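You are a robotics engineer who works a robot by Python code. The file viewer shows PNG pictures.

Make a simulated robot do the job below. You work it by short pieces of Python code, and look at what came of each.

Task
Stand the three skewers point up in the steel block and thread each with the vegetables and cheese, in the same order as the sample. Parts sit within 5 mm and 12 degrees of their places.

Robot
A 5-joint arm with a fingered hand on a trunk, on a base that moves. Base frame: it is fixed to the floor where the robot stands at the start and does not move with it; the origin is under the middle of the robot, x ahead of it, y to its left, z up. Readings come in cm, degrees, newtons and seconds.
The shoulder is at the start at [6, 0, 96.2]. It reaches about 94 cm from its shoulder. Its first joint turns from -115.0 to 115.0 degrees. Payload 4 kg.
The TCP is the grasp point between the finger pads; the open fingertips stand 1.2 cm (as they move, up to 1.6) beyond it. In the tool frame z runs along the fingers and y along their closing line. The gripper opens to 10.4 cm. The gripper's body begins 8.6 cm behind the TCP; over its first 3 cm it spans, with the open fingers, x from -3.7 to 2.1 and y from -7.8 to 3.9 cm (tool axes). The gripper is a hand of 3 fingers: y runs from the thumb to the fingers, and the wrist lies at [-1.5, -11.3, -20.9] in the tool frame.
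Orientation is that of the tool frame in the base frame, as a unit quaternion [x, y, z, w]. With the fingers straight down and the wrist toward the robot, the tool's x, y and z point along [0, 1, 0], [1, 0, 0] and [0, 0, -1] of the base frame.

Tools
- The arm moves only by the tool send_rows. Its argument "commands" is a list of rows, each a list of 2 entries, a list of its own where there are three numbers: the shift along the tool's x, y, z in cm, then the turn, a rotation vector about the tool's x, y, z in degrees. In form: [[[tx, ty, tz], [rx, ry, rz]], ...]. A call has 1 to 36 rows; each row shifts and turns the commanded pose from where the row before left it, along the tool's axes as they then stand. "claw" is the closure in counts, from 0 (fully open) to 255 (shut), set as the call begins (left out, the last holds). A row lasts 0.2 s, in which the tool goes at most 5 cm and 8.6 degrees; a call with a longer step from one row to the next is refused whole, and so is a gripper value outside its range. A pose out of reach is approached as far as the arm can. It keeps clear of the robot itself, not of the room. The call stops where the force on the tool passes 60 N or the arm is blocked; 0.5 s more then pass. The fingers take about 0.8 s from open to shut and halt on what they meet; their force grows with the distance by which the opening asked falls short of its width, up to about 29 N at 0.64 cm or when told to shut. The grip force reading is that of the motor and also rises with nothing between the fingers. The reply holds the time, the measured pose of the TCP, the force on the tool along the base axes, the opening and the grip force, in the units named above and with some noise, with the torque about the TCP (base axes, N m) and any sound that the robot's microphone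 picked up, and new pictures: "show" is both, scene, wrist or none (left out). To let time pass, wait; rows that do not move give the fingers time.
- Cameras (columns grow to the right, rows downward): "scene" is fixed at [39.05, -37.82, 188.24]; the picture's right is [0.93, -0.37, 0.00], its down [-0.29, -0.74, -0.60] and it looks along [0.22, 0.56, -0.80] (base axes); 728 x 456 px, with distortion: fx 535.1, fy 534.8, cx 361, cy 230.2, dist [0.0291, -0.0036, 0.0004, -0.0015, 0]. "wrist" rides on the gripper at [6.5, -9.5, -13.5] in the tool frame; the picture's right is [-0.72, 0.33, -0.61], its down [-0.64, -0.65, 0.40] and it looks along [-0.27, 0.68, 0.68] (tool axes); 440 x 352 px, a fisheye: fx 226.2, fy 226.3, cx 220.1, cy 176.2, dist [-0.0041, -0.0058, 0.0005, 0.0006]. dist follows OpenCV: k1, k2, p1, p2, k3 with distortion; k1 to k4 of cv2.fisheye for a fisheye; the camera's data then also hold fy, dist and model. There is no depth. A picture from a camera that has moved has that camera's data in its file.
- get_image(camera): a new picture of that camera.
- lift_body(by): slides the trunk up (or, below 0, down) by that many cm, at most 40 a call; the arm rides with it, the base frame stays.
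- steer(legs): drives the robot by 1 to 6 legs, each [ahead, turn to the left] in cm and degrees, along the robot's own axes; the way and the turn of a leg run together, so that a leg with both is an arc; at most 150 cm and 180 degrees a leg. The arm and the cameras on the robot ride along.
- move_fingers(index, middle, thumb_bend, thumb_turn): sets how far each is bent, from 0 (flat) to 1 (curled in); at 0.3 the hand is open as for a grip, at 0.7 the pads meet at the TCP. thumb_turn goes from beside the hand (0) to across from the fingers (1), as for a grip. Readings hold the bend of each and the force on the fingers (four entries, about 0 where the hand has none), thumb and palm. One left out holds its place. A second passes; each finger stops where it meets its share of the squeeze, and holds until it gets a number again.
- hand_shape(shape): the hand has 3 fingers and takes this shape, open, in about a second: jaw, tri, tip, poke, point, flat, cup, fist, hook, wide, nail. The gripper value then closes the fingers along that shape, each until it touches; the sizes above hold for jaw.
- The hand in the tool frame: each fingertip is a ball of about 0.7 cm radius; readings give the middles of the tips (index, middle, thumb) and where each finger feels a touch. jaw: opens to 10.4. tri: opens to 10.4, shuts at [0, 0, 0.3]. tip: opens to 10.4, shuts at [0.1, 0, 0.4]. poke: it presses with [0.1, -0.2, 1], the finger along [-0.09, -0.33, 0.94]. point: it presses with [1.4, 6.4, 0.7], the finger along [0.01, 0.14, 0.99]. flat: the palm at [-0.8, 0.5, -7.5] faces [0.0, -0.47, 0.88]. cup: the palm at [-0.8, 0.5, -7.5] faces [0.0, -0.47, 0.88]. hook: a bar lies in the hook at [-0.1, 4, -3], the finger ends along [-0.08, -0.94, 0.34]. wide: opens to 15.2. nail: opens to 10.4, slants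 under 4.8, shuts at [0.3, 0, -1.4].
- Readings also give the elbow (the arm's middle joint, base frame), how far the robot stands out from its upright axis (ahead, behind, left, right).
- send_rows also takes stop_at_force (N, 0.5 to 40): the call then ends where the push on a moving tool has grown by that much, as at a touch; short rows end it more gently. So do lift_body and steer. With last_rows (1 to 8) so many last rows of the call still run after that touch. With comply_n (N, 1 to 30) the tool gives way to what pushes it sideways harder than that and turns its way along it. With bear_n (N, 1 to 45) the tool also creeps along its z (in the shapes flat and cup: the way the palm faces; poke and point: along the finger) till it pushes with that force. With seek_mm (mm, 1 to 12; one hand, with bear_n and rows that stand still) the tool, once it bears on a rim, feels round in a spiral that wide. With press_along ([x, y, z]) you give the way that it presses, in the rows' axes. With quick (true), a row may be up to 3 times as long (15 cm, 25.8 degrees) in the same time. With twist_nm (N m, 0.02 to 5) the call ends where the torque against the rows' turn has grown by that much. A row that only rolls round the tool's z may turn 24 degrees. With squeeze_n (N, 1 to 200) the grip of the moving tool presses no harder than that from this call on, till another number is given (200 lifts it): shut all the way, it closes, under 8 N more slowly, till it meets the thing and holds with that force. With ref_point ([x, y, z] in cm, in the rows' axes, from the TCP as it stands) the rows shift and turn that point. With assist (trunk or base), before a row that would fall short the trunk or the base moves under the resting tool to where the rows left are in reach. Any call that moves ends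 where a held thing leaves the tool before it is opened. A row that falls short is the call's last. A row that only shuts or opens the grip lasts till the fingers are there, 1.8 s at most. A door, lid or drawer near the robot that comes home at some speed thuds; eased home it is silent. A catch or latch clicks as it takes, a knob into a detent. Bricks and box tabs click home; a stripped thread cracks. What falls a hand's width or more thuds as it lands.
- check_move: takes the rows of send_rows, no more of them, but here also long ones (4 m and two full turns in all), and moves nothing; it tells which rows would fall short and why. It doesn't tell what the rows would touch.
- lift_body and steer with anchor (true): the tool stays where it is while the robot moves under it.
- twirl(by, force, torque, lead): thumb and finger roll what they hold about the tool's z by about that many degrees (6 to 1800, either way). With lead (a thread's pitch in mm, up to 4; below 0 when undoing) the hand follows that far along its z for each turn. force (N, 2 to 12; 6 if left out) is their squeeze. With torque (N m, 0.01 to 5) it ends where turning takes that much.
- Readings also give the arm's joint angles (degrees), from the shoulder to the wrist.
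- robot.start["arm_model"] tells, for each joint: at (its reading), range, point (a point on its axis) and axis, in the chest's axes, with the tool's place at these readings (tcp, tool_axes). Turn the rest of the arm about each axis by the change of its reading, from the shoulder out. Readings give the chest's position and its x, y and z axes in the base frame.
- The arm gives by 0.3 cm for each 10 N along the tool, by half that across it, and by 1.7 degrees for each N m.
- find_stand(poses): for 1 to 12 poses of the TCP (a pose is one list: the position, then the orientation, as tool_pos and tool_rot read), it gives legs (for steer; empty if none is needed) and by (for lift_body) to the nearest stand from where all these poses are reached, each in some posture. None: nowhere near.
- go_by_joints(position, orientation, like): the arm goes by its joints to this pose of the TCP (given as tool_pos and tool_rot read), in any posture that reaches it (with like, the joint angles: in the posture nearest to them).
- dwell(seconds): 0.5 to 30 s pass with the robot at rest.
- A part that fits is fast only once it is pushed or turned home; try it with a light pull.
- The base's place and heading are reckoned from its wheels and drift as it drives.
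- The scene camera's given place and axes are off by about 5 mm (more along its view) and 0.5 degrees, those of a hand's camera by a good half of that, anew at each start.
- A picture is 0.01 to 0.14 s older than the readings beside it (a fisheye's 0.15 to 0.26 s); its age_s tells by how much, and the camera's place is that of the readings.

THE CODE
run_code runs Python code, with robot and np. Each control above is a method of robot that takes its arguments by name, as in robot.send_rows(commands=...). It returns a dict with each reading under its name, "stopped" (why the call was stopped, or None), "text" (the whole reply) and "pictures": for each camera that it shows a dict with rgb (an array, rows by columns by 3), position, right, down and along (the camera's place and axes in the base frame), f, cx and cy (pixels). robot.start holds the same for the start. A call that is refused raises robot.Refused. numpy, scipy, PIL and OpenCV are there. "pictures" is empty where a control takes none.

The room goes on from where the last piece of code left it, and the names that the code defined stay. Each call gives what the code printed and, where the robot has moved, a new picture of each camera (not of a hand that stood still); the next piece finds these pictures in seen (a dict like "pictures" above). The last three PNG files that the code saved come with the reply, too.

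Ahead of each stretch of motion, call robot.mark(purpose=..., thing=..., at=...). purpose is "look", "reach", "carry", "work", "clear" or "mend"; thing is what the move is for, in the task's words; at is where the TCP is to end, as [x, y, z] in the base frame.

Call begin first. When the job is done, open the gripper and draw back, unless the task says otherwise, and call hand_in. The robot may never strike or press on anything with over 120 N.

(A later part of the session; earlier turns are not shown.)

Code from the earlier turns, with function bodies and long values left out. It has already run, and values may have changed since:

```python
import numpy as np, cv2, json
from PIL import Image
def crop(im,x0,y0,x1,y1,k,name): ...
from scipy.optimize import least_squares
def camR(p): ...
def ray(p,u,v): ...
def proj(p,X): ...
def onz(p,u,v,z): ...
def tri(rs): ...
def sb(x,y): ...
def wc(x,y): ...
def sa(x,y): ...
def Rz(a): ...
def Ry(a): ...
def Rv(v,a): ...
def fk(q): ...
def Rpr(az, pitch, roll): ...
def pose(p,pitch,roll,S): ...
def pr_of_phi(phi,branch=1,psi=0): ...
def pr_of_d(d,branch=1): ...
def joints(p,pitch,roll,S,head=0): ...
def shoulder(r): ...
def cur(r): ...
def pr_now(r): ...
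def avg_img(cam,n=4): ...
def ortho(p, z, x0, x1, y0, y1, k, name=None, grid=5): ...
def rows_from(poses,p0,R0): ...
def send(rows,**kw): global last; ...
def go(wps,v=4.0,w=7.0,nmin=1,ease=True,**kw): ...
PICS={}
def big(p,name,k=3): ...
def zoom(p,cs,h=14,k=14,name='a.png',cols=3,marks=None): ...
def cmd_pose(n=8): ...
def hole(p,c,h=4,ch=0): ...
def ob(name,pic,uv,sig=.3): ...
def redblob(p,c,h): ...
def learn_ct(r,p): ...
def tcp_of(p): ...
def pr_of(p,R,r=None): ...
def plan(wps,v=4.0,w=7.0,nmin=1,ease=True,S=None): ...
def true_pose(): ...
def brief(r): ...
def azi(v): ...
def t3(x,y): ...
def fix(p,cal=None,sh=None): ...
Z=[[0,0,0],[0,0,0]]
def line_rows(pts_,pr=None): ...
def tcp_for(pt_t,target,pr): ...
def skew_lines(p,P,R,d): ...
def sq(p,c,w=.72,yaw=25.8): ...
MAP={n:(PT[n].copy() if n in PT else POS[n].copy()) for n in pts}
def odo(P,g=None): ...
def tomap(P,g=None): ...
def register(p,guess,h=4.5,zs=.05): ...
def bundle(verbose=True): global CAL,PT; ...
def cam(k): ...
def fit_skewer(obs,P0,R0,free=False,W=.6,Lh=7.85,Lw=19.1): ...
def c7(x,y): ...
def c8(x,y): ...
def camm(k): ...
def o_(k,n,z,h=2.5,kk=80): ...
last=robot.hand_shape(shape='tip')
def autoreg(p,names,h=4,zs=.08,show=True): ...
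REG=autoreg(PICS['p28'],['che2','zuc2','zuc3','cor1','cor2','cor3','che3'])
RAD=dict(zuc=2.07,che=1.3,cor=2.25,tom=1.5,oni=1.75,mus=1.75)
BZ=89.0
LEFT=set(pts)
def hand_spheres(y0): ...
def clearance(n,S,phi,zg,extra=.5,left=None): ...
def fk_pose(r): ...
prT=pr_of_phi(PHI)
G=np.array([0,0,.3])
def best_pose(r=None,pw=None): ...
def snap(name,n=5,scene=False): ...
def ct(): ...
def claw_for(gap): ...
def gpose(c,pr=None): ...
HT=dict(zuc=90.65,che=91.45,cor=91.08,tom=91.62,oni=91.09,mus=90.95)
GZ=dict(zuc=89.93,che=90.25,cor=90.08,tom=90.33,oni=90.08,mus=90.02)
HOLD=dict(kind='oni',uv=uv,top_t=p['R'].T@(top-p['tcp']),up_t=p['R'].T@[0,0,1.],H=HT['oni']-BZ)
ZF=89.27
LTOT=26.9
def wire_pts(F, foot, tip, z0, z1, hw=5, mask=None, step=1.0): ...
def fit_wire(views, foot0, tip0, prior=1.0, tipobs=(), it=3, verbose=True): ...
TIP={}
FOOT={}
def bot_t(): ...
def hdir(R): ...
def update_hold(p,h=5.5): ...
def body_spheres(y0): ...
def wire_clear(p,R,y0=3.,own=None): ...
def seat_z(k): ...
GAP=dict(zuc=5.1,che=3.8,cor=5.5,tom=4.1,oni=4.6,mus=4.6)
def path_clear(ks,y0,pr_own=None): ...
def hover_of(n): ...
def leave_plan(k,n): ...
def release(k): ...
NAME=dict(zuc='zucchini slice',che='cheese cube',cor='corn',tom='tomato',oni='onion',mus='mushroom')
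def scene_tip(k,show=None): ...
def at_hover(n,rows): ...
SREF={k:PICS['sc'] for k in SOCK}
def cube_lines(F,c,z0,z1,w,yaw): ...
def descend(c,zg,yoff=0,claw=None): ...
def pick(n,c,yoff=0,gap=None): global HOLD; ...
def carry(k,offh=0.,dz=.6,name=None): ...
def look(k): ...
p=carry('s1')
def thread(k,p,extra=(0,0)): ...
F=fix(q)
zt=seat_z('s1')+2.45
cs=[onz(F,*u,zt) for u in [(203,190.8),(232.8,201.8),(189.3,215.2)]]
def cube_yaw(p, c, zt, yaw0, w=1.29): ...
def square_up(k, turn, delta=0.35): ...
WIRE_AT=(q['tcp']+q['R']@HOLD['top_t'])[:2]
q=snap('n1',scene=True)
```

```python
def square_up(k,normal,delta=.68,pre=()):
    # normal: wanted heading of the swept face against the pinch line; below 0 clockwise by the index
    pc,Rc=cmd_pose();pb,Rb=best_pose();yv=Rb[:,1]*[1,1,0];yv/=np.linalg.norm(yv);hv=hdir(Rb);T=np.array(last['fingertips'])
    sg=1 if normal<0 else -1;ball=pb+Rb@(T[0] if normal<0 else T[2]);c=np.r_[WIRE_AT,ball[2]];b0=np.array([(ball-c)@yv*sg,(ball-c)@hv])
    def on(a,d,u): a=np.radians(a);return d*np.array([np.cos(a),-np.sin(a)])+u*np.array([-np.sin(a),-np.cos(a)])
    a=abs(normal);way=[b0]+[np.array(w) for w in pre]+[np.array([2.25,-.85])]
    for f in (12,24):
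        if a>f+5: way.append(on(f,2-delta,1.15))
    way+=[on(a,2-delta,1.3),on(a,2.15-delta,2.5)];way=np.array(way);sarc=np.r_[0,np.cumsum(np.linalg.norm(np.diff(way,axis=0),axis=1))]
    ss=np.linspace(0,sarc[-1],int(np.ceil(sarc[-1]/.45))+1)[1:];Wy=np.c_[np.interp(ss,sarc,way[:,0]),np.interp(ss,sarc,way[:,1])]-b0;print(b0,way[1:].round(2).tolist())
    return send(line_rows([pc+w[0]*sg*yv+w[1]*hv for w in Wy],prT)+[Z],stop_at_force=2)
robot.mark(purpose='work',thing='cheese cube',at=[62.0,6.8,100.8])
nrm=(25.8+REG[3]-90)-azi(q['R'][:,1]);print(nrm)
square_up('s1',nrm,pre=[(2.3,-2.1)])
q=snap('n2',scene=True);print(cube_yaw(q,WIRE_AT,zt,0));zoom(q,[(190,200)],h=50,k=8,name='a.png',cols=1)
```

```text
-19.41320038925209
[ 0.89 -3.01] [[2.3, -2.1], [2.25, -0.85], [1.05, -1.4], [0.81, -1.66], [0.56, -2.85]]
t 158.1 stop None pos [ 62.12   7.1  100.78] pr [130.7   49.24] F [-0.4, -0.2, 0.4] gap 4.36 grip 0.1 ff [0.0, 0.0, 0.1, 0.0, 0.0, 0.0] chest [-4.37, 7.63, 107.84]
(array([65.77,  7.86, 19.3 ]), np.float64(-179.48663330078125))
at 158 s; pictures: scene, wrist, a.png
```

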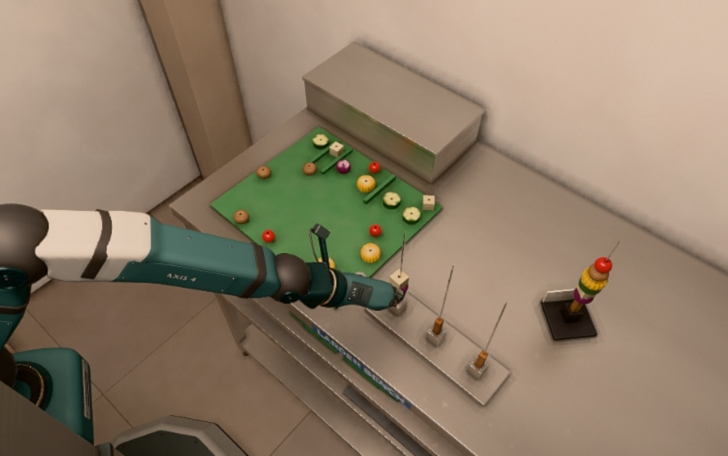

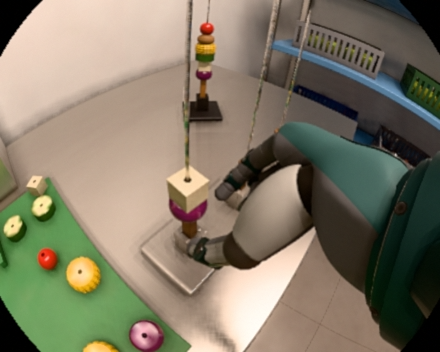

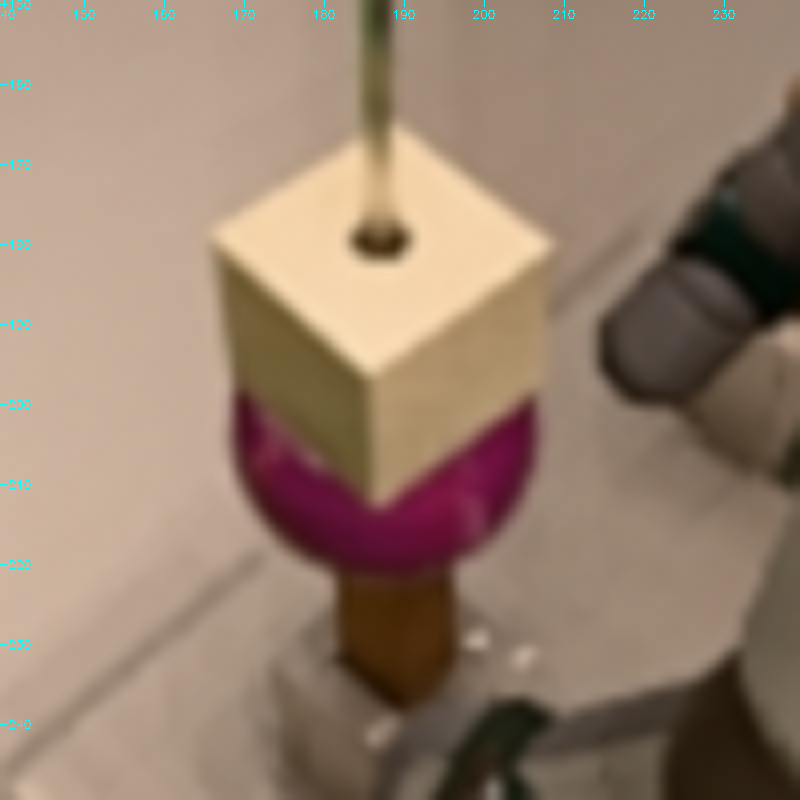

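```python
def leave_plan(k,n,drawn=False):
    pb,Rb=best_pose();hv=hdir(Rb);S=shoulder(last);rad=(pb-S)*[1,1,0];rad/=np.linalg.norm(rad);lf=np.array([-rad[1],rad[0],0]);h=hover_of(n)
    s1=np.r_[TIP['s1'][:2],0];r1=(s1-S)*[1,1,0];r1/=np.linalg.norm(r1);l1=np.array([-r1[1],r1[0],0]);own=np.r_[TIP[k][:2],pb[2]]
    for back in (6,7,8,9,10.5,12):
        wps=[] if drawn else [pb-2.2*hv-.4*rad+[0,0,1.0]]
        b=own-back*rad-(0 if drawn else 1.5)*lf+[0,0,1.5];wps.append(b);z=b[2]
        if k!='s1':
            c0=s1-(back+2)*r1-4*l1;c0[2]=z=max(z-1.5,98)
            if (c0-b)@l1>3: wps.append(c0)
        if (h-s1)@r1>-9:
            c=s1-(back+.5)*r1+5*l1;c[2]=z=max(97,z-2);wps.append(c)
            e=s1-(back-3 if (h-s1)@r1>3 else back)*r1+12*l1;e[2]=max(96.5,z-3)
            if np.linalg.norm((e-h)[:2])>7 and (h-s1)@r1>0: wps.append(e)
        d=(wps[-1]-h)*[1,1,0];L=np.linalg.norm(d);wps+=[h+d/L*min(2.5,L*.3)+[0,0,2.],h]
        rows,ks=plan([(w,*prT) for w in wps],v=4.3);cl=path_clear(ks,last['finger_gap']/2+.7)
        if cl[3:].min()>1.5 and cl.min()>.2: break
    chk=robot.check_move(commands=rows)['text'];print('back',back,'clear',cl.min(1)[:12],cl[3:].min(),chk.split('\n')[0]);assert 'every row' in chk and cl[3:].min()>1.2
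    return rows,ks
rows,ks=leave_plan('s1','zuc3',drawn=True);print(ks[:,:3])
def at_hover(n,rows,claw=None):
    c=odo(MAP[n]);robot.mark(purpose='reach',thing=NAME[n[:3]],at=[round(float(c[0]),1),round(float(c[1]),1),90.3])
    send(rows+[Z,Z],**({} if claw is None else dict(claw=claw)))
    p=snap('h_'+n);F=fix(p);uv=hole(p,proj(F,np.r_[c[:2],HT[n[:3]]]),5);c2=onz(F,*uv,HT[n[:3]]);print('hole',uv,c2,'map',c)
    return p,c2,uv
def show_hover(p,uv,k):
    sc=scene_tip(k);a=zoom(p,[(210,225)],h=40,k=8,name=None,cols=1,marks=[uv]);q=proj(cam('sc'),TIP[k])+[-5,28]
    b=np.hstack([zoom(x,[q],h=40,k=8,name=None,cols=1)[:,160:480] for x in (SREF[k],sc)]);Image.fromarray(np.hstack([a,b])).save('a.png')
p,c,uv=at_hover('zuc3',rows,claw_for(5.2));show_hover(p,uv,'s1')
print(fit_wire([(cam('sc'),104,115,4,None),(cam('n2'),103,112,8,None)],FOOT['s1'],TIP['s1']))
```

```text
back 8 clear [1.4 1.8 2.6 2.3 2.6 2.5 3.  3.7 4.  4.  4.5 5.2] 2.3 every row is in reach
[[ 60.11   7.22 101.58]
 [ 57.96   9.77 101.85]
 [ 57.92  13.42 100.21]
 [ 59.18  16.83  98.63]
 [ 61.63  19.71  97.35]
 [ 64.84  22.    96.72]
 [ 68.47  23.66  96.42]
 [ 72.2   25.07  96.14]
 [ 75.91  26.48  95.61]
 [ 78.33  27.56  94.34]
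 [ 79.23  27.97  93.35]]
t 161.2 stop None pos [79.24 28.18 93.26] pr [130.88  49.46] F [-0.2, -0.4, 0.1] gap 5.21 grip 0.1 ff [0.1, 0.0, 0.0, 0.0, 0.0, 0.0] chest [-4.37, 7.64, 107.84]
    ['mean force: [0.07, 0.12, 0.39]']
hole [211.88 231.72] [79.28 28.08 90.65] map [79.32 28.12 90.71]
scene wire offsets px: n 14 upper 0.15 lower 0.1
wire: foot [66.02  7.8 ] tip [66.08  7.75] n [17, 47] rms px 0.27
(array([66.02,  7.8 , 89.27]), array([ 66.08,   7.75, 116.17]))
at 161 s; pictures: scene, wrist, a.png
```

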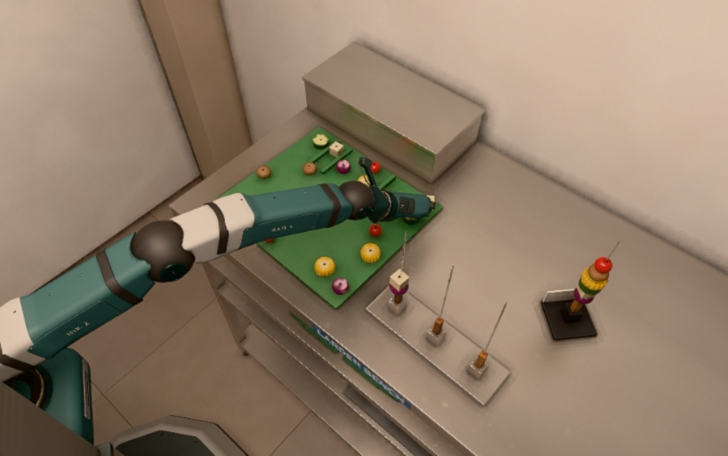

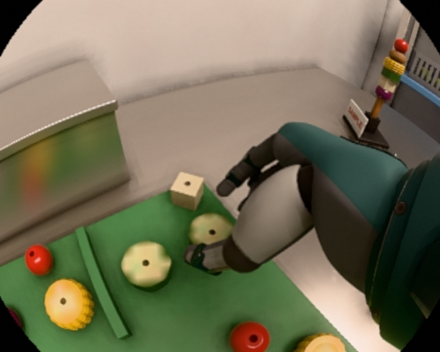

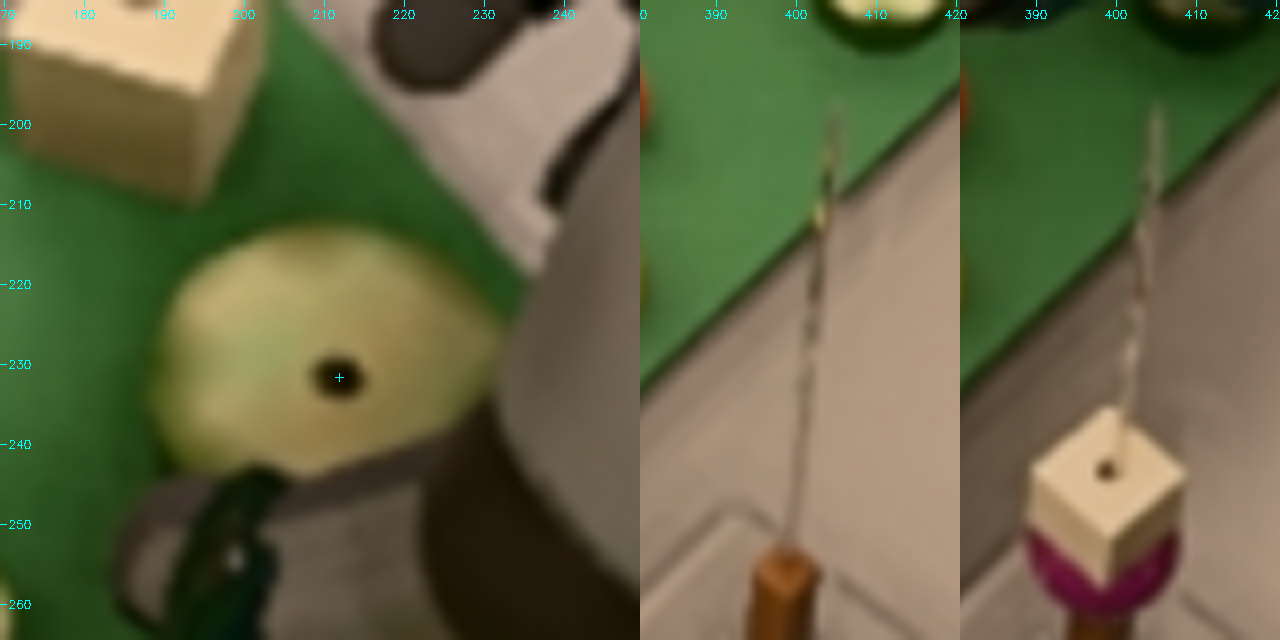

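```python
TIP['s1']=np.array([66.06,7.76,ZF+LTOT]);FOOT['s1']=np.array([66.03,7.75,ZF])
p=pick('zuc3',c,gap=5.1)
if p is not None:
    Image.open('a.png').save('b.png');p=carry('s1',dz=.8)
```

```text
t 163.2 stop None pos [79.28 28.02 90.3 ] pr [130.86  49.44] F [-0.3, -0.5, 2.0] gap 5.21 grip 0.1 ff [0.0, 0.0, 0.0, 0.0, 1.8, 0.1] chest [-4.39, 7.63, 107.84]
    ['touch: [-, -, [-0.55, -3.76, 1.07]]']
TOUCH on the way down
at 163 s; pictures: scene, wrist
```

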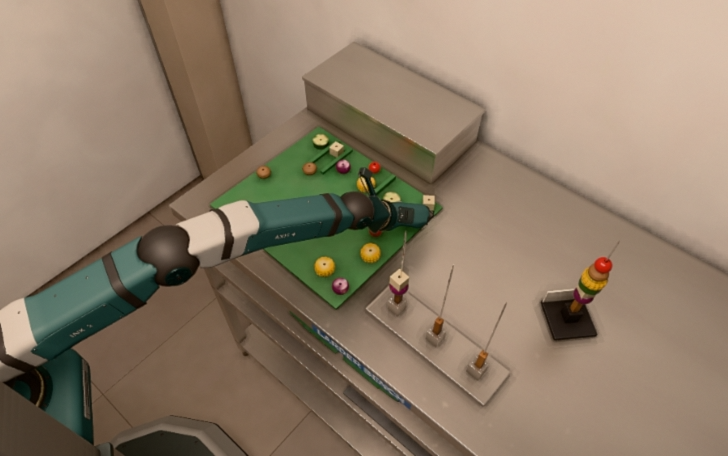

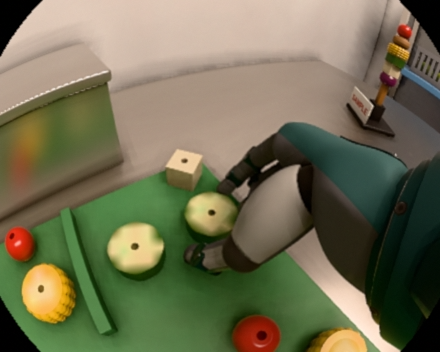

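```python
GZ.update(zuc=90.06,mus=90.08,cor=90.12,oni=90.12)
def close_on(n,up=0):
    global HOLD
    kind=n[:3];pc,Rc=cmd_pose()
    send(line_rows([pc+[0,0,up]],prT)+[Z] if up else [Z],claw=255,squeeze_n=6)
    p=snap('g_'+n);F=fix(p);uv=hole(p,proj(F,np.r_[(p['tcp']+p['R']@G)[:2],HT[kind]]),5.5);top=onz(F,*uv,HT[kind])
    HOLD=dict(kind=kind,name=n,uv=uv,top_t=p['R'].T@(top-p['tcp']),up_t=p['R'].T@[0,0,1.],H=HT[kind]-BZ);LEFT.discard(n)
    T=np.array(last['fingertips']);print('hole',uv,'top in tool',HOLD['top_t'],'bottom',bot_t(),'tips',T[0],T[2],'mid',(T[0]+T[2])/2)
    zoom(p,[(210,220)],h=45,k=8,name='b.png',cols=1,marks=[uv])
    return p if abs(last['finger_gap']-2*RAD[kind])<.7 else None
def pick(n,c,yoff=0,gap=None):
    r=descend(c,GZ[n[:3]],yoff,claw_for(gap or GAP[n[:3]]))
    if r['stopped'] or max(r['finger forces'])>.6: print('TOUCH on the way down');return None
    return close_on(n)
p=close_on('zuc3',.08)
if p is not None: p=carry('s1',dz=.8)
```

```text
t 164.3 stop None pos [79.05 27.83 90.31] pr [130.9   49.35] F [0.3, 0.1, 1.3] gap 3.83 grip 5.2 ff [2.7, 0.0, 0.1, 0.0, 3.4, 0.0] chest [-4.38, 7.64, 107.84]
    ['touch: [[0.1, 2.0, 0.42], -, [-0.14, -2.25, 0.42]]']
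hole [210.65 213.6 ] top in tool [ 0.42 -0.16 -0.22] bottom [-0.53 -0.16  1.13] tips [0.   2.53 0.37] [ 0.14 -2.81  0.31] mid [ 0.07 -0.14  0.34]
bulge 0 clear 3.6 2.5 rows 12
t 167.3 stop None pos [ 65.86   7.37 118.13] pr [130.93  49.42] F [-0.7, 0.4, -0.1] gap 3.83 grip 3.2 ff [3.0, 0.0, 0.1, 0.1, 3.0, 0.0] chest [-4.37, 7.64, 107.84]
    ['mean force: [-0.4, 0.06, -0.54]', 'touch: [[-0.06, 2.02, 0.41], -, [-0.09, -2.05, 0.22]]']
hole moved [0.   0.43] top in tool [ 0.4  -0.2  -0.23]
B [ 65.9    7.61 116.83] tip-B [ 0.16  0.15 -0.66] along h 0.21 y 0.01
at 167 s; pictures: scene, wrist, b.png, a.png
```

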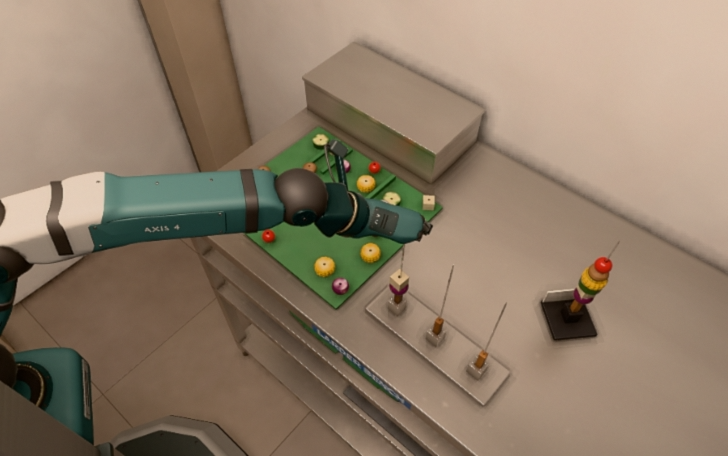

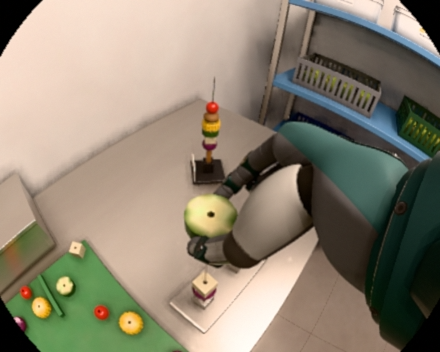

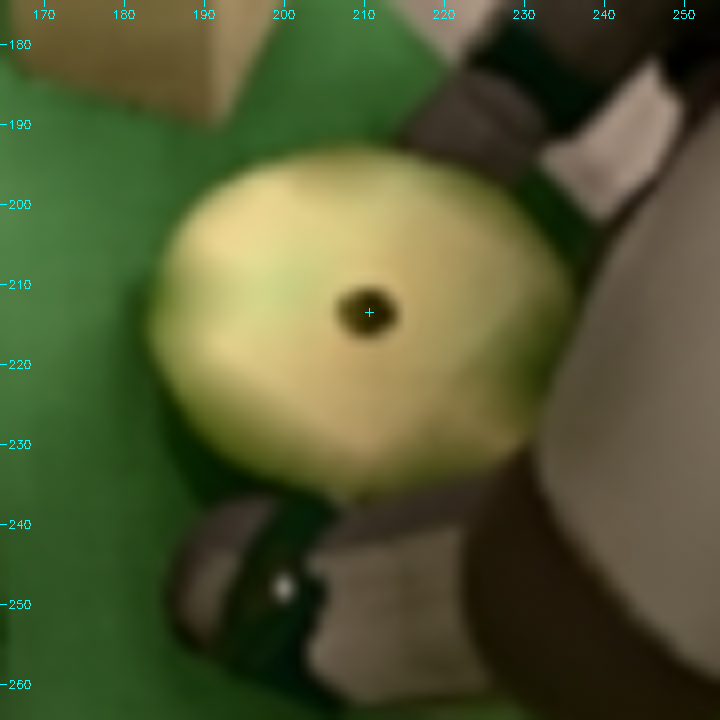

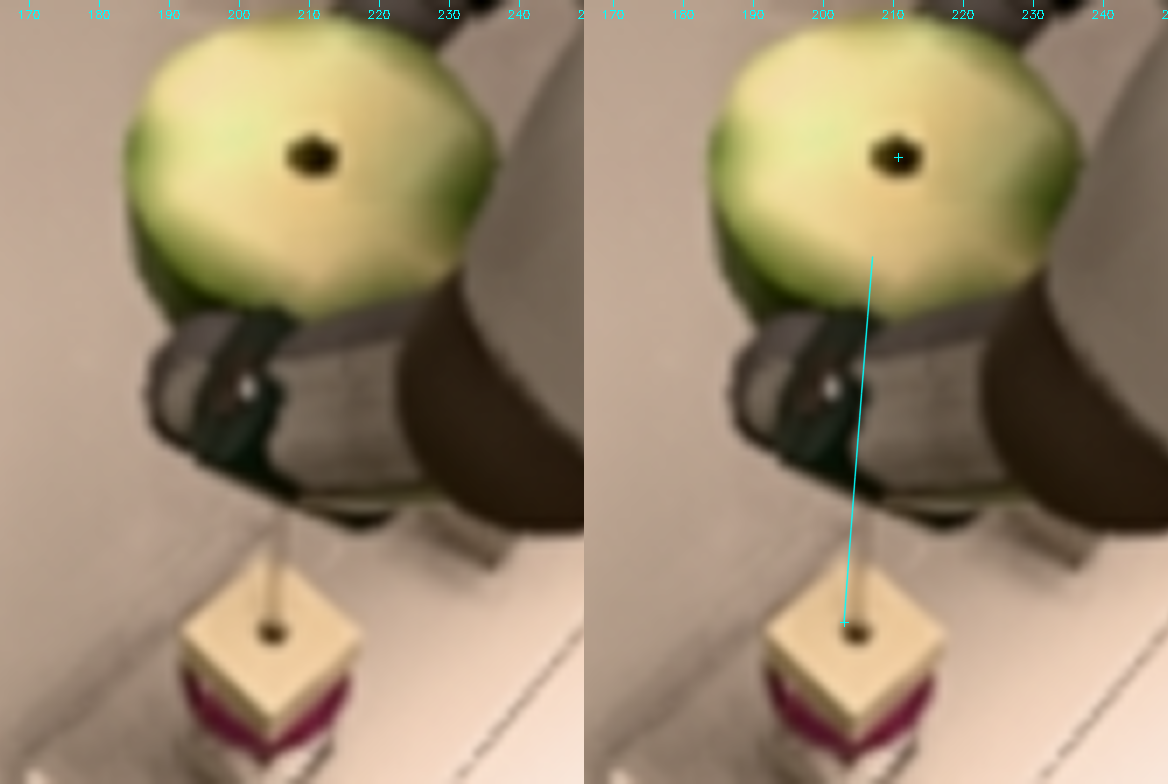

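```python
def opatch(F,c,h=2.,kk=12):
    a=np.arange(-h,h,1/kk);X,Y=np.meshgrid(c[0]+a,c[1]+a,indexing='ij');uv=proj(F,np.stack([X.ravel(),Y.ravel(),np.full(X.size,c[2])],1)).reshape(X.shape+(2,)).astype(np.float32)
    o=cv2.remap(F['rgb'].astype(np.float32),uv[...,0],uv[...,1],cv2.INTER_CUBIC);return o
def pshift(Fa,Fb,c,h=1.8):
    A=opatch(Fa,c,h);A=(A-A.mean((0,1)))/A.std()
    def f(d):
        Bq=opatch(Fb,np.array(c)+[d[0],d[1],0],h);return ((Bq-Bq.mean((0,1)))/Bq.std()-A).ravel()
    r=least_squares(f,[0.01,0.01],diff_step=None,x_scale=.1,jac=lambda d:np.c_[(f(d+[.03,0])-f(d-[.03,0]))/.06,(f(d+[0,.03])-f(d-[0,.03]))/.06],max_nfev=15);return r.x,np.sqrt(np.mean(r.fun**2))
def feats():
    s1,s3=MAP['s1'],MAP['s3'];u=(s1-s3)/np.linalg.norm(s1-s3);v=np.array([u[1],-u[0],0])
    D={'pl':np.r_[(s1+4.8*u-4.3*v)[:2],89.2],'pf':np.r_[(s1+4.8*u+4.3*v)[:2],89.2],'sbase':np.array([93.9,-8.0,89.3]),'sbase2':np.array([95.9,-0.7,89.3])}
    for n in ('cor2','tom2','zuc2','che2','cor1'):
        if n in LEFT: D[n]=MAP[n]-[0,0,.3]
    return {n:odo(v) for n,v in D.items()}
def true_shift(p,ref):
    Fa,Fb=fix(ref),fix(p);out={}
    for n,c in feats().items():
        uv=proj(Fb,c);ua=proj(Fa,c)
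        if min(uv[0],ua[0])>12 and max(uv[1],ua[1])<342:
            d,e=pshift(Fa,Fb,c)
            if e<.45: out[n]=d
    print({n:d.round(2).tolist() for n,d in out.items()});return np.median(list(out.values()),0)
for nm in ('t1','t3','t_che3','t_zuc3'): print(nm,true_shift(PICS[nm],PICS['t2']))
print(cube_yaw(p,(65.8,7.8),zt,0),cmd_pose()[0]-p['tcp'])
```

```text
{'pl': [-0.11, 0.05], 'pf': [-0.03, 0.04], 'sbase2': [-0.09, 0.0], 'cor2': [0.06, 0.06], 'tom2': [0.06, 0.07], 'zuc2': [0.15, 0.1], 'che2': [0.17, 0.05], 'cor1': [0.15, 0.17]}
t1 [0.06 0.06]
{'pl': [-0.03, 0.06], 'pf': [-0.05, 0.03], 'sbase2': [-0.03, 0.09], 'cor2': [0.01, 0.07], 'tom2': [-0.01, 0.06], 'zuc2': [0.03, 0.09], 'che2': [0.07, 0.06], 'cor1': [0.0, 0.09]}
t3 [-0.01  0.07]
{'pl': [0.0, -0.02], 'pf': [-0.04, -0.01], 'sbase': [0.1, -0.09], 'sbase2': [-0.06, 0.03], 'cor2': [0.04, 0.0], 'tom2': [0.04, 0.02], 'zuc2': [0.06, 0.02], 'che2': [0.08, 0.0], 'cor1': [0.05, 0.04]}
t_che3 [0.04 0.  ]
{'pl': [-0.11, -0.12], 'pf': [-0.1, -0.08], 'sbase': [0.16, -0.15], 'sbase2': [0.08, -0.1], 'cor2': [-0.11, -0.1], 'tom2': [-0.11, -0.11], 'zuc2': [-0.12, -0.12], 'che2': [-0.14, -0.13], 'cor1': [-0.14, -0.14]}
t_zuc3 [-0.11 -0.12]
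(array([65.74,  7.65, 20.95]), np.float64(-142.300537109375)) [0.15 0.15 0.09]
at 167 s; pictures: scene, wrist
```

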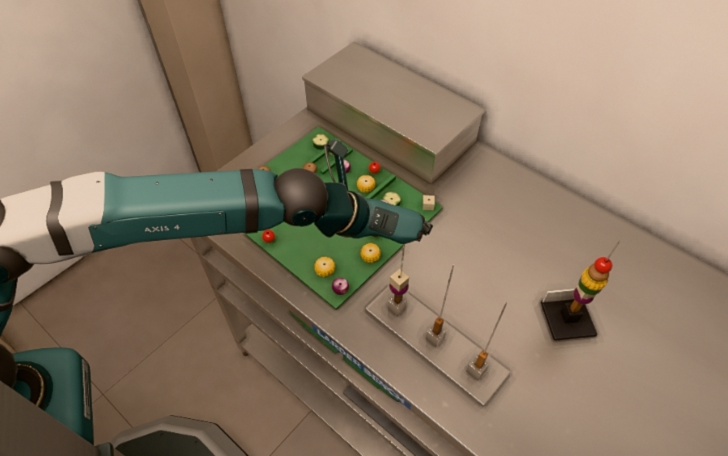

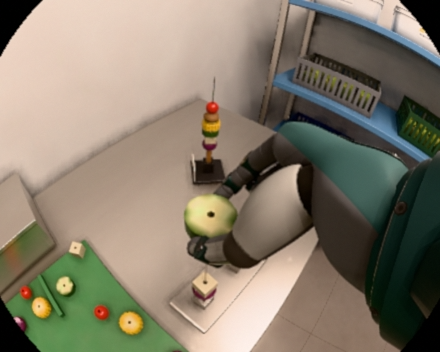

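```python
def thread(k,p,move=(0,0)):
    B=bot_t();Bw=p['tcp']+p['R']@B;pc,Rc=cmd_pose();xy=pc[:2]+move
    zt=pc[2]-(Bw[2]-TIP[k][2]);zs=pc[2]-(Bw[2]-seat_z(k));z1=min(pc[2]-.03,zt+.32)
    Zs=[z1,zt+.14,zt-.02,zt-.18,zt-.36,zt-.6,zt-1.0]+list(np.linspace(zt-1,zs+.9,7)[1:])+list(zs+np.array([.55,.32,.16,.03,-.1,-.22,-.34,-.46,-.6,-.75]))
    lean=(FOOT[k][:2]-TIP[k][:2])/LTOT
    send(line_rows([np.r_[xy+lean*max(zt-z,0),z] for z in Zs],prT),stop_at_force=2)
    q=snap('s_'+HOLD['name']);Bw=q['tcp']+q['R']@B;print('B',Bw,'seat',round(seat_z(k),2),last['torque'])
    zoom(q,[(210,215)],h=50,k=8,name='b.png',cols=1);return q,abs(Bw[2]-seat_z(k))<.5
q,ok=thread('s1',p,(-.03,-.02))
```

```text
t 176.0 stop stopped in row 22: the force on the tool changed by as much as was asked; the commanded pose now lies on the row's line, as far along as the tool got pos [ 65.98   7.44 102.73] pr [131.01  49.39] F [-1.0, -0.1, 2.7] gap 3.66 grip 3.4 ff [2.9, 0.0, 0.0, 0.0, 2.8, 0.1] chest [-4.4, 7.63, 107.84]
    ['touch: [[0.06, 1.93, 0.4], -, [-0.03, -2.23, 0.24]]', "stopped in row 22: the force on the tool changed by as much as was asked; the commanded pose now lies on the row's line, as far along as the tool got"]
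B [ 66.01   7.72 101.52] seat 101.66 [0.01, 0.04, 0.0]
at 176 s; pictures: scene, wrist, b.png
```

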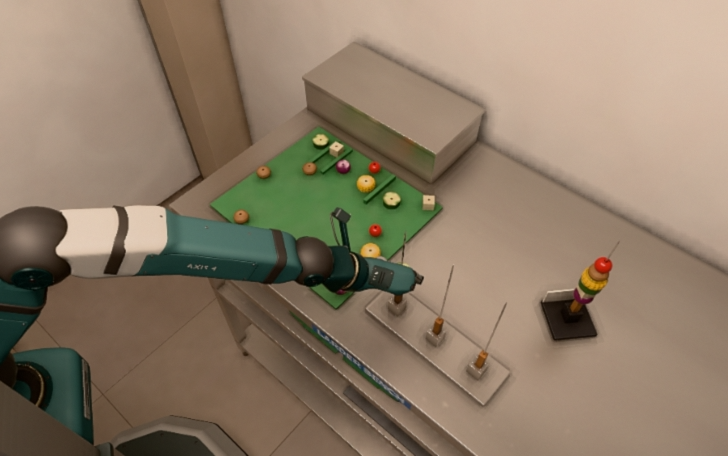

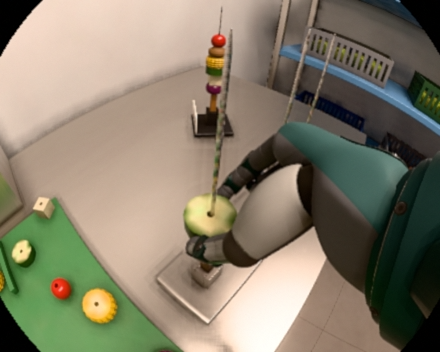

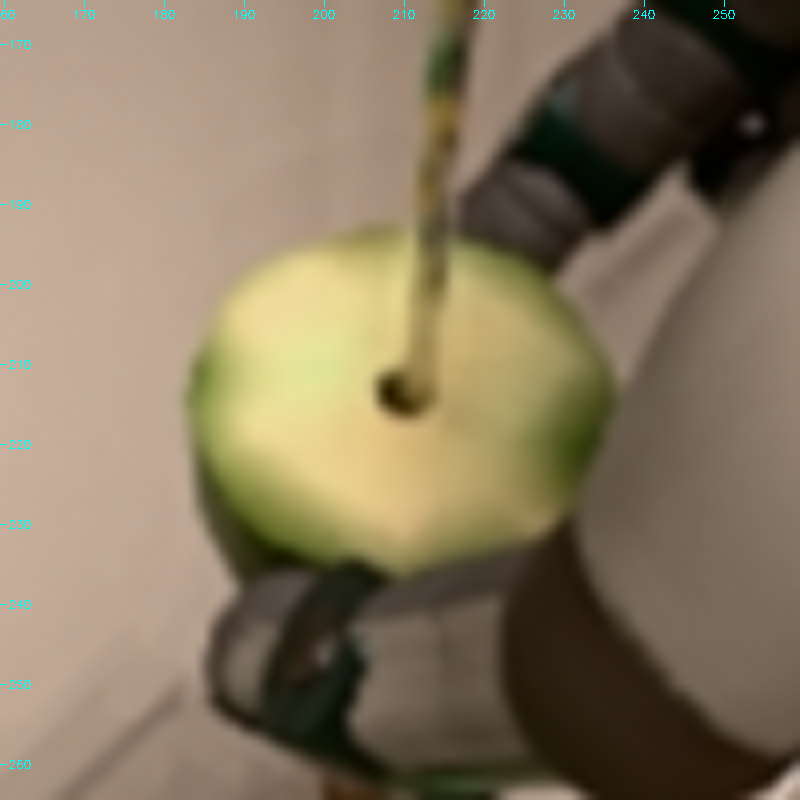

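```python
TIP['s1']=np.array([65.95,7.66,ZF+LTOT]);FOOT['s1']=np.array([65.93,7.63,ZF])
TREF={'s1':PICS['t2']}
def lineup(k,p):
    sh=true_shift(p,TREF[k]);Bw=p['tcp']+p['R']@(bot_t()+[0,.04,0]);pc,Rc=cmd_pose();Bc=pc+Rc@(bot_t()+[0,.04,0])
    print('B reading',Bw[:2],'by picture',Bw[:2]-sh,'commanded',Bc[:2],'tip',TIP[k][:2]);return TIP[k][:2]-(.6*(Bw[:2]-sh)+.4*Bc[:2])
def fetch(k,n,k2=None,drawn=False,yoff=0,gap=None,offh=0.):
    if not drawn: release(k)
    rows,ks=leave_plan(k,n,drawn);k2=k2 or k
    need=gap or GAP[n[:3]]
    p,c,uv=at_hover(n,rows,claw_for(need+.1) if last['finger_gap']<need else None);show_hover(p,uv,k2);Image.open('a.png').save('c.png')
    if np.linalg.norm((c-odo(MAP[n]))[:2])>.5: print('piece is not where the map has it');return None
    p=pick(n,c,yoff,gap)
    if p is None: return None
    p=carry(k2,offh=offh,dz=.8 if not offh else 1.1)
    if p is not None and k2 in TREF and not offh: print('suggested move',lineup(k2,p))
    return p
p=fetch('s1','cor3')
```

```text
t 177.2 stop None pos [ 66.04   7.51 102.75] pr [130.98  49.49] F [0.0, 0.3, 0.3] gap 5.65 grip 0.2 ff [0.0, 0.1, 0.1, 0.0, 0.0, 0.1] chest [-4.38, 7.63, 107.84]
    ['mean force: [-0.07, -0.12, 0.84]']
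back 7 clear [0.9 1.  1.8 1.9 2.6 2.4 2.6 2.9 3.6 4.6 5.9 7. ] 1.9 every row is in reach
t 179.3 stop None pos [55.42 22.36 93.29] pr [130.63  49.35] F [0.1, 0.6, 0.5] gap 5.65 grip 0.1 ff [0.0, 0.0, 0.1, 0.1, 0.0, 0.0] chest [-4.37, 7.63, 107.84]
    ['mean force: [0.54, 0.25, -0.14]']
hole [206.98 229.67] [55.55 22.76 91.08] map [55.61 22.55 91.13]
scene wire offsets px: n 4 upper 0.01 lower None
t 181.1 stop None pos [55.55 22.63 90.37] pr [130.85  49.35] F [-0.4, 0.6, -0.2] gap 5.57 grip 0.1 ff [0.1, 0.0, 0.0, 0.0, 0.0, 0.1] chest [-4.37, 7.63, 107.84]
t 182.6 stop None pos [55.56 22.63 90.42] pr [130.8   49.33] F [0.3, 0.8, 0.0] gap 3.77 grip 5.7 ff [5.5, 0.0, 0.0, 0.1, 5.3, 0.0] chest [-4.38, 7.64, 107.84]
    ['mean force: [-0.04, -0.04, 0.15]', 'touch: [[-0.15, 2.02, 0.48], -, [-0.07, -2.28, 0.33]]']
hole [213.49 213.73] top in tool [ 0.35 -0.25 -0.56] bottom [-0.85 -0.25  1.14] tips [0.   2.49 0.36] [ 0.   -2.88  0.29] mid [ 0.   -0.19  0.32]
at 183 s; pictures: scene, wrist, a.png, c.png, b.png
```

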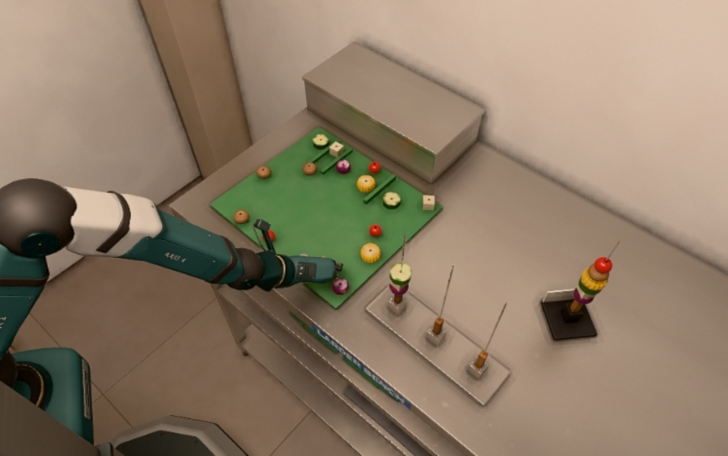

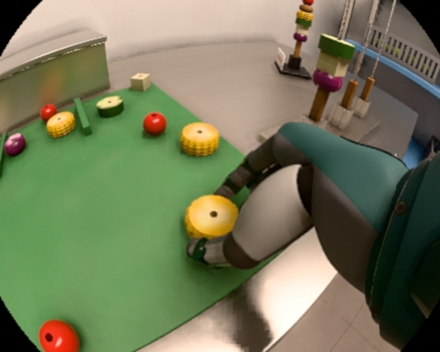

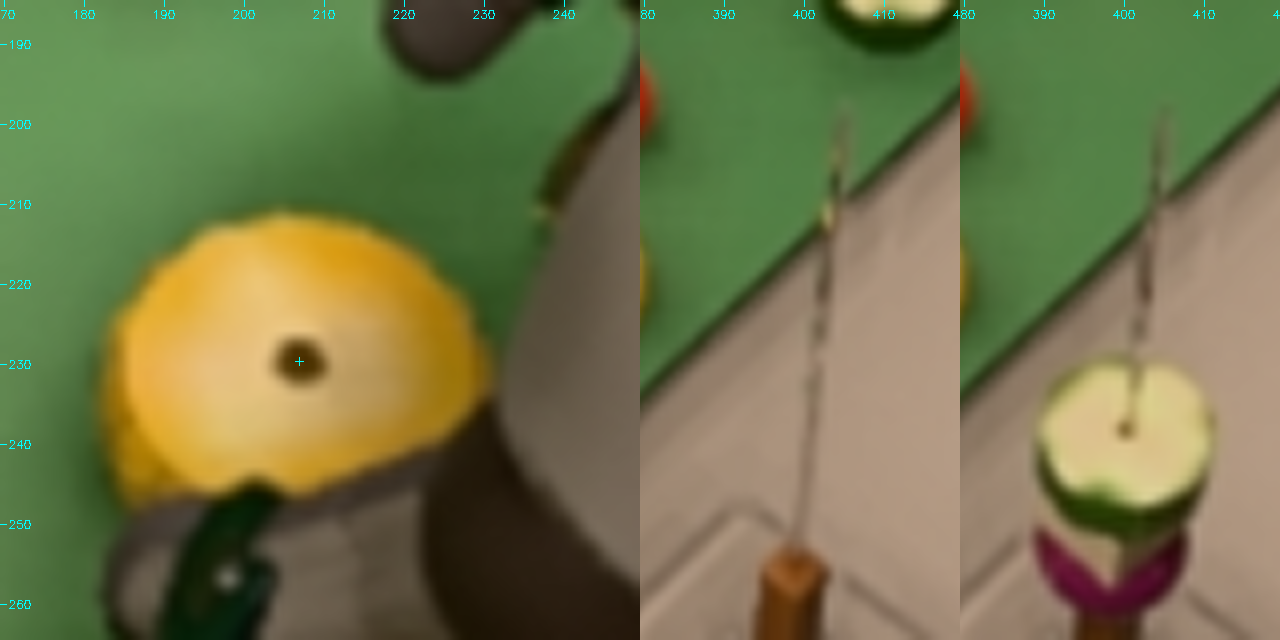

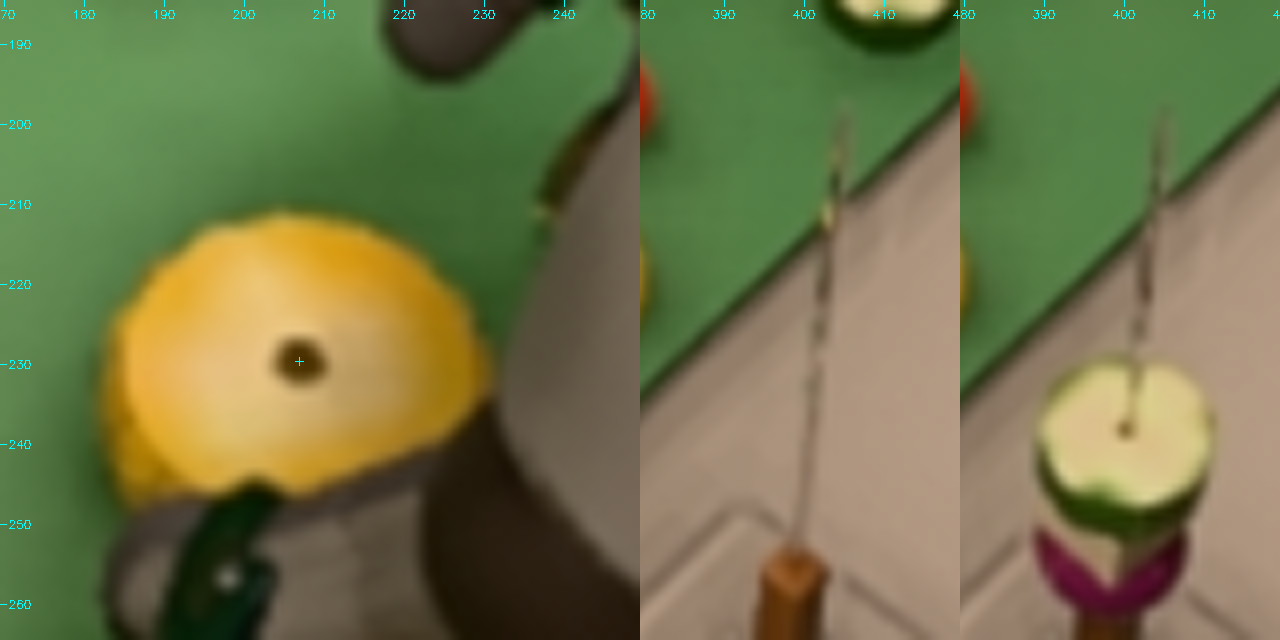

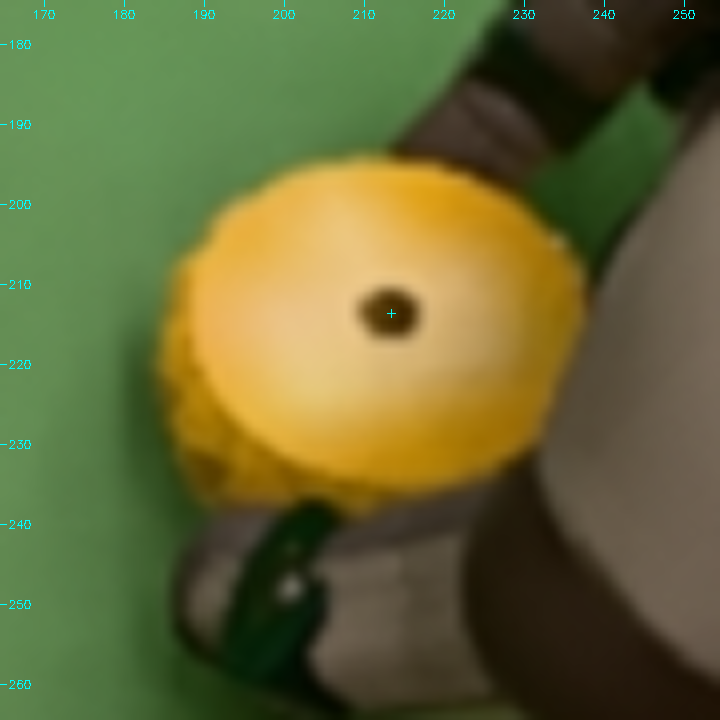

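```python
RAD['cor']=2.15
p=carry('s1',dz=.8);mv=lineup('s1',p);print(mv)
```

```text
bulge 0 clear 2.2 2.7 rows 11
t 185.5 stop None pos [ 66.15   7.57 118.27] pr [130.76  49.15] F [0.7, 0.0, -0.8] gap 3.79 grip 6.2 ff [5.3, 0.0, 0.0, 0.1, 5.4, 0.1] chest [-4.37, 7.63, 107.84]
    ['mean force: [-0.14, 0.14, -0.23]', 'touch: [[-0.13, 2.07, 0.44], -, [0.0, -2.3, 0.31]]']
hole moved [ 0.15 -0.25] top in tool [ 0.34 -0.22 -0.56]
B [ 65.98   7.63 116.73] tip-B [-0.03  0.03 -0.56] along h 0.00 y -0.04
{'pl': [0.02, -0.1], 'pf': [-0.04, -0.1], 'sbase': [1.0, -0.38], 'sbase2': [-0.26, 0.07], 'cor2': [0.02, -0.08], 'tom2': [0.02, -0.08], 'zuc2': [0.02, -0.1], 'che2': [0.01, -0.09], 'cor1': [-0.01, -0.1]}
B reading [65.98  7.63] by picture [65.96  7.73] commanded [65.97  7.62] tip [65.95  7.66]
[-0.01 -0.03]
at 186 s; pictures: scene, wrist, a.png
```

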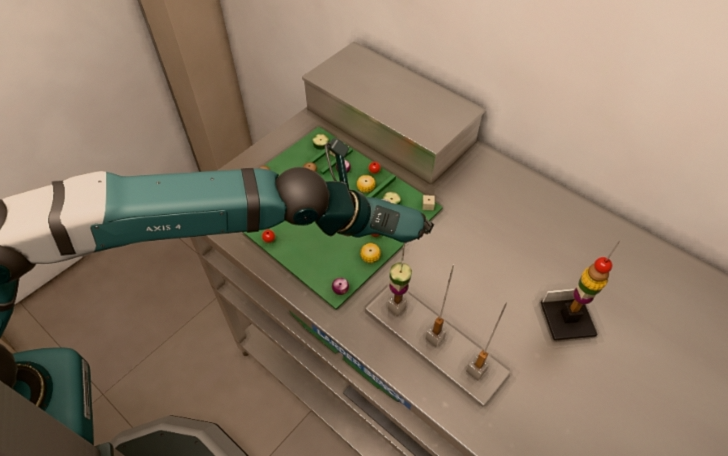

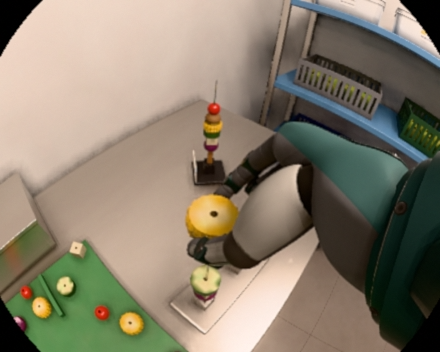

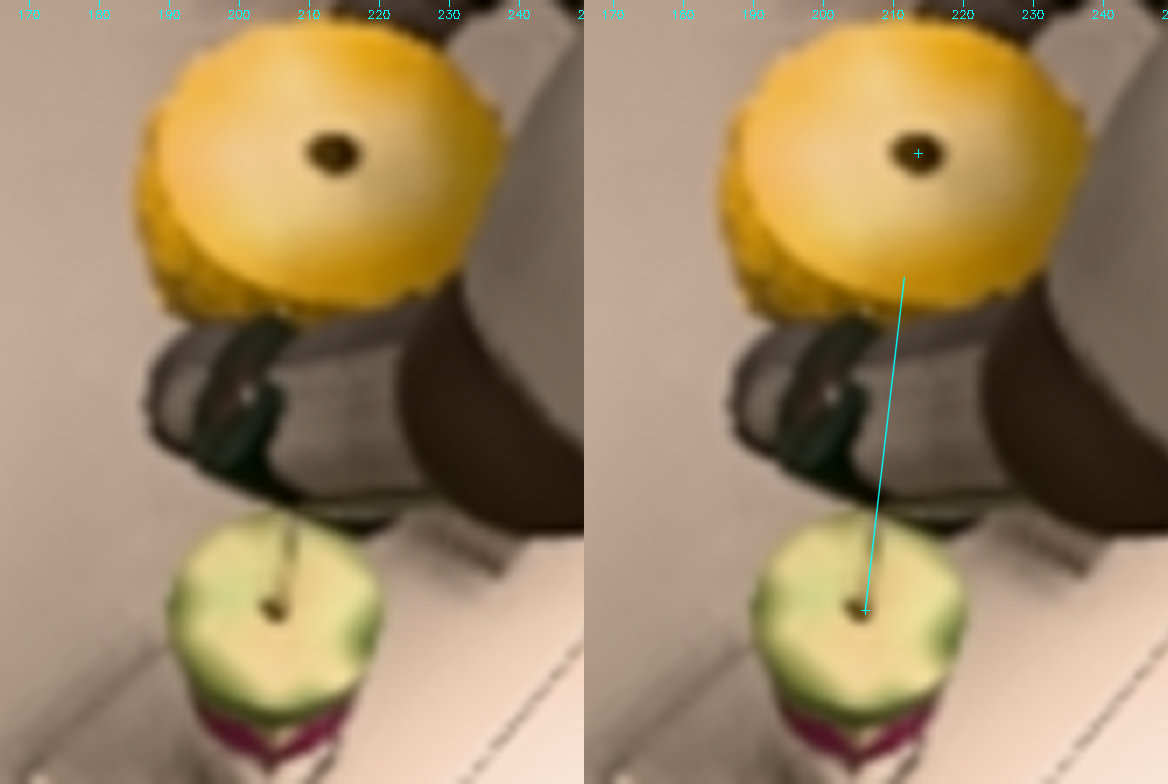

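```python
q,ok=thread('s1',p,mv-.04*hdir(p['R'])[:2])
if ok:
    Image.open('b.png').save('d.png');MAP['mus3']=MAP['mus3']+[-.1,-.1,0];p=fetch('s1','mus3')
```

```text
t 193.8 stop stopped in row 23: the force on the tool changed by as much as was asked; the commanded pose now lies on the row's line, as far along as the tool got pos [ 66.09   7.49 104.6 ] pr [130.76  49.16] F [-0.6, -0.4, 1.1] gap 3.8 grip 6.4 ff [5.4, 0.1, 0.0, 0.0, 5.5, 0.0] chest [-4.39, 7.63, 107.84]
    ['touch: [[-0.13, 2.16, 0.48], -, [0.0, -2.3, 0.3]]', "stopped in row 23: the force on the tool changed by as much as was asked; the commanded pose now lies on the row's line, as far along as the tool got"]
B [ 65.95   7.52 103.17] seat 103.31 [-0.01, -0.01, -0.03]
t 195.1 stop None pos [ 66.11   7.49 104.56] pr [130.78  49.16] F [0.2, -0.2, 0.5] gap 6.15 grip 0.0 ff [0.0, 0.0, 0.0, 0.1, 0.0, 0.0] chest [-4.38, 7.63, 107.84]
    ['mean force: [-0.21, 0.07, 0.49]']
back 6 clear [ 0.9  1.1  1.6  2.   3.1  3.9  4.8  5.7  6.9  7.9  9.2 10.6] 2.0 every row is in reach
t 198.5 stop None pos [42.55 43.05 93.64] pr [130.89  49.19] F [0.3, 0.0, -0.4] gap 6.14 grip 0.0 ff [0.1, 0.0, 0.0, 0.0, 0.1, 0.0] chest [-4.39, 7.63, 107.84]
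    ['mean force: [-0.29, 0.54, -0.11]']
hole [211.09 231.87] [42.66 43.08 90.95] map [42.75 43.33 91.01]
scene wire offsets px: n 3 upper -0.07 lower None
t 200.2 stop None pos [42.73 43.11 90.47] pr [131.    49.18] F [-0.8, 0.3, -0.5] gap 4.77 grip 0.0 ff [0.1, 0.0, 0.0, 0.0, 0.0, 0.0] chest [-4.37, 7.65, 107.84]
t 201.3 stop None pos [42.72 43.09 90.49] pr [131.    49.18] F [0.1, 0.4, 0.5] gap 3.11 grip 6.0 ff [4.9, 0.1, 0.0, 0.1, 4.8, 0.1] chest [-4.38, 7.64, 107.84]
    ['mean force: [0.03, -0.1, 0.2]', 'touch: [[0.05, 1.65, 0.53], -, [-0.13, -1.89, 0.32]]']
hole [212.58 214.25] top in tool [ 0.31 -0.2  -0.36] bottom [-0.81 -0.2   1.24] tips [-0.01  2.14  0.5 ] [-0.03 -2.49  0.21] mid [-0.02 -0.18  0.35]
bulge 0 clear 2.3 2.8 rows 15
t 205.0 stop None pos [ 66.15   7.51 118.43] pr [130.76  49.17] F [-0.1, 0.5, 0.5] gap 3.07 grip 5.9 ff [5.1, 0.1, 0.0, 0.0, 5.2, 0.0] chest [-4.37, 7.63, 107.84]
    ['mean force: [-0.03, -0.21, -0.13]', 'touch: [[0.0, 1.62, 0.48], -, [-0.04, -1.92, 0.41]]']
hole moved [-0.4  -0.31] top in tool [ 0.34 -0.18 -0.34]
B [ 66.14   7.7  116.9 ] tip-B [-0.19 -0.04 -0.73] along h -0.16 y -0.11
{'pl': [0.27, -0.17], 'pf': [0.3, -0.11], 'sbase': [1.32, -0.55], 'sbase2': [-0.51, 0.18], 'cor2': [0.26, -0.13], 'tom2': [0.26, -0.11], 'zuc2': [0.28, -0.08], 'che2': [0.36, -0.05], 'cor1': [0.22, -0.1]}
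B reading [66.14  7.7 ] by picture [65.87  7.82] commanded [65.97  7.65] tip [65.95  7.66]
suggested move [ 0.04 -0.09]
at 205 s; pictures: scene, wrist, c.png, b.png, a.png
```

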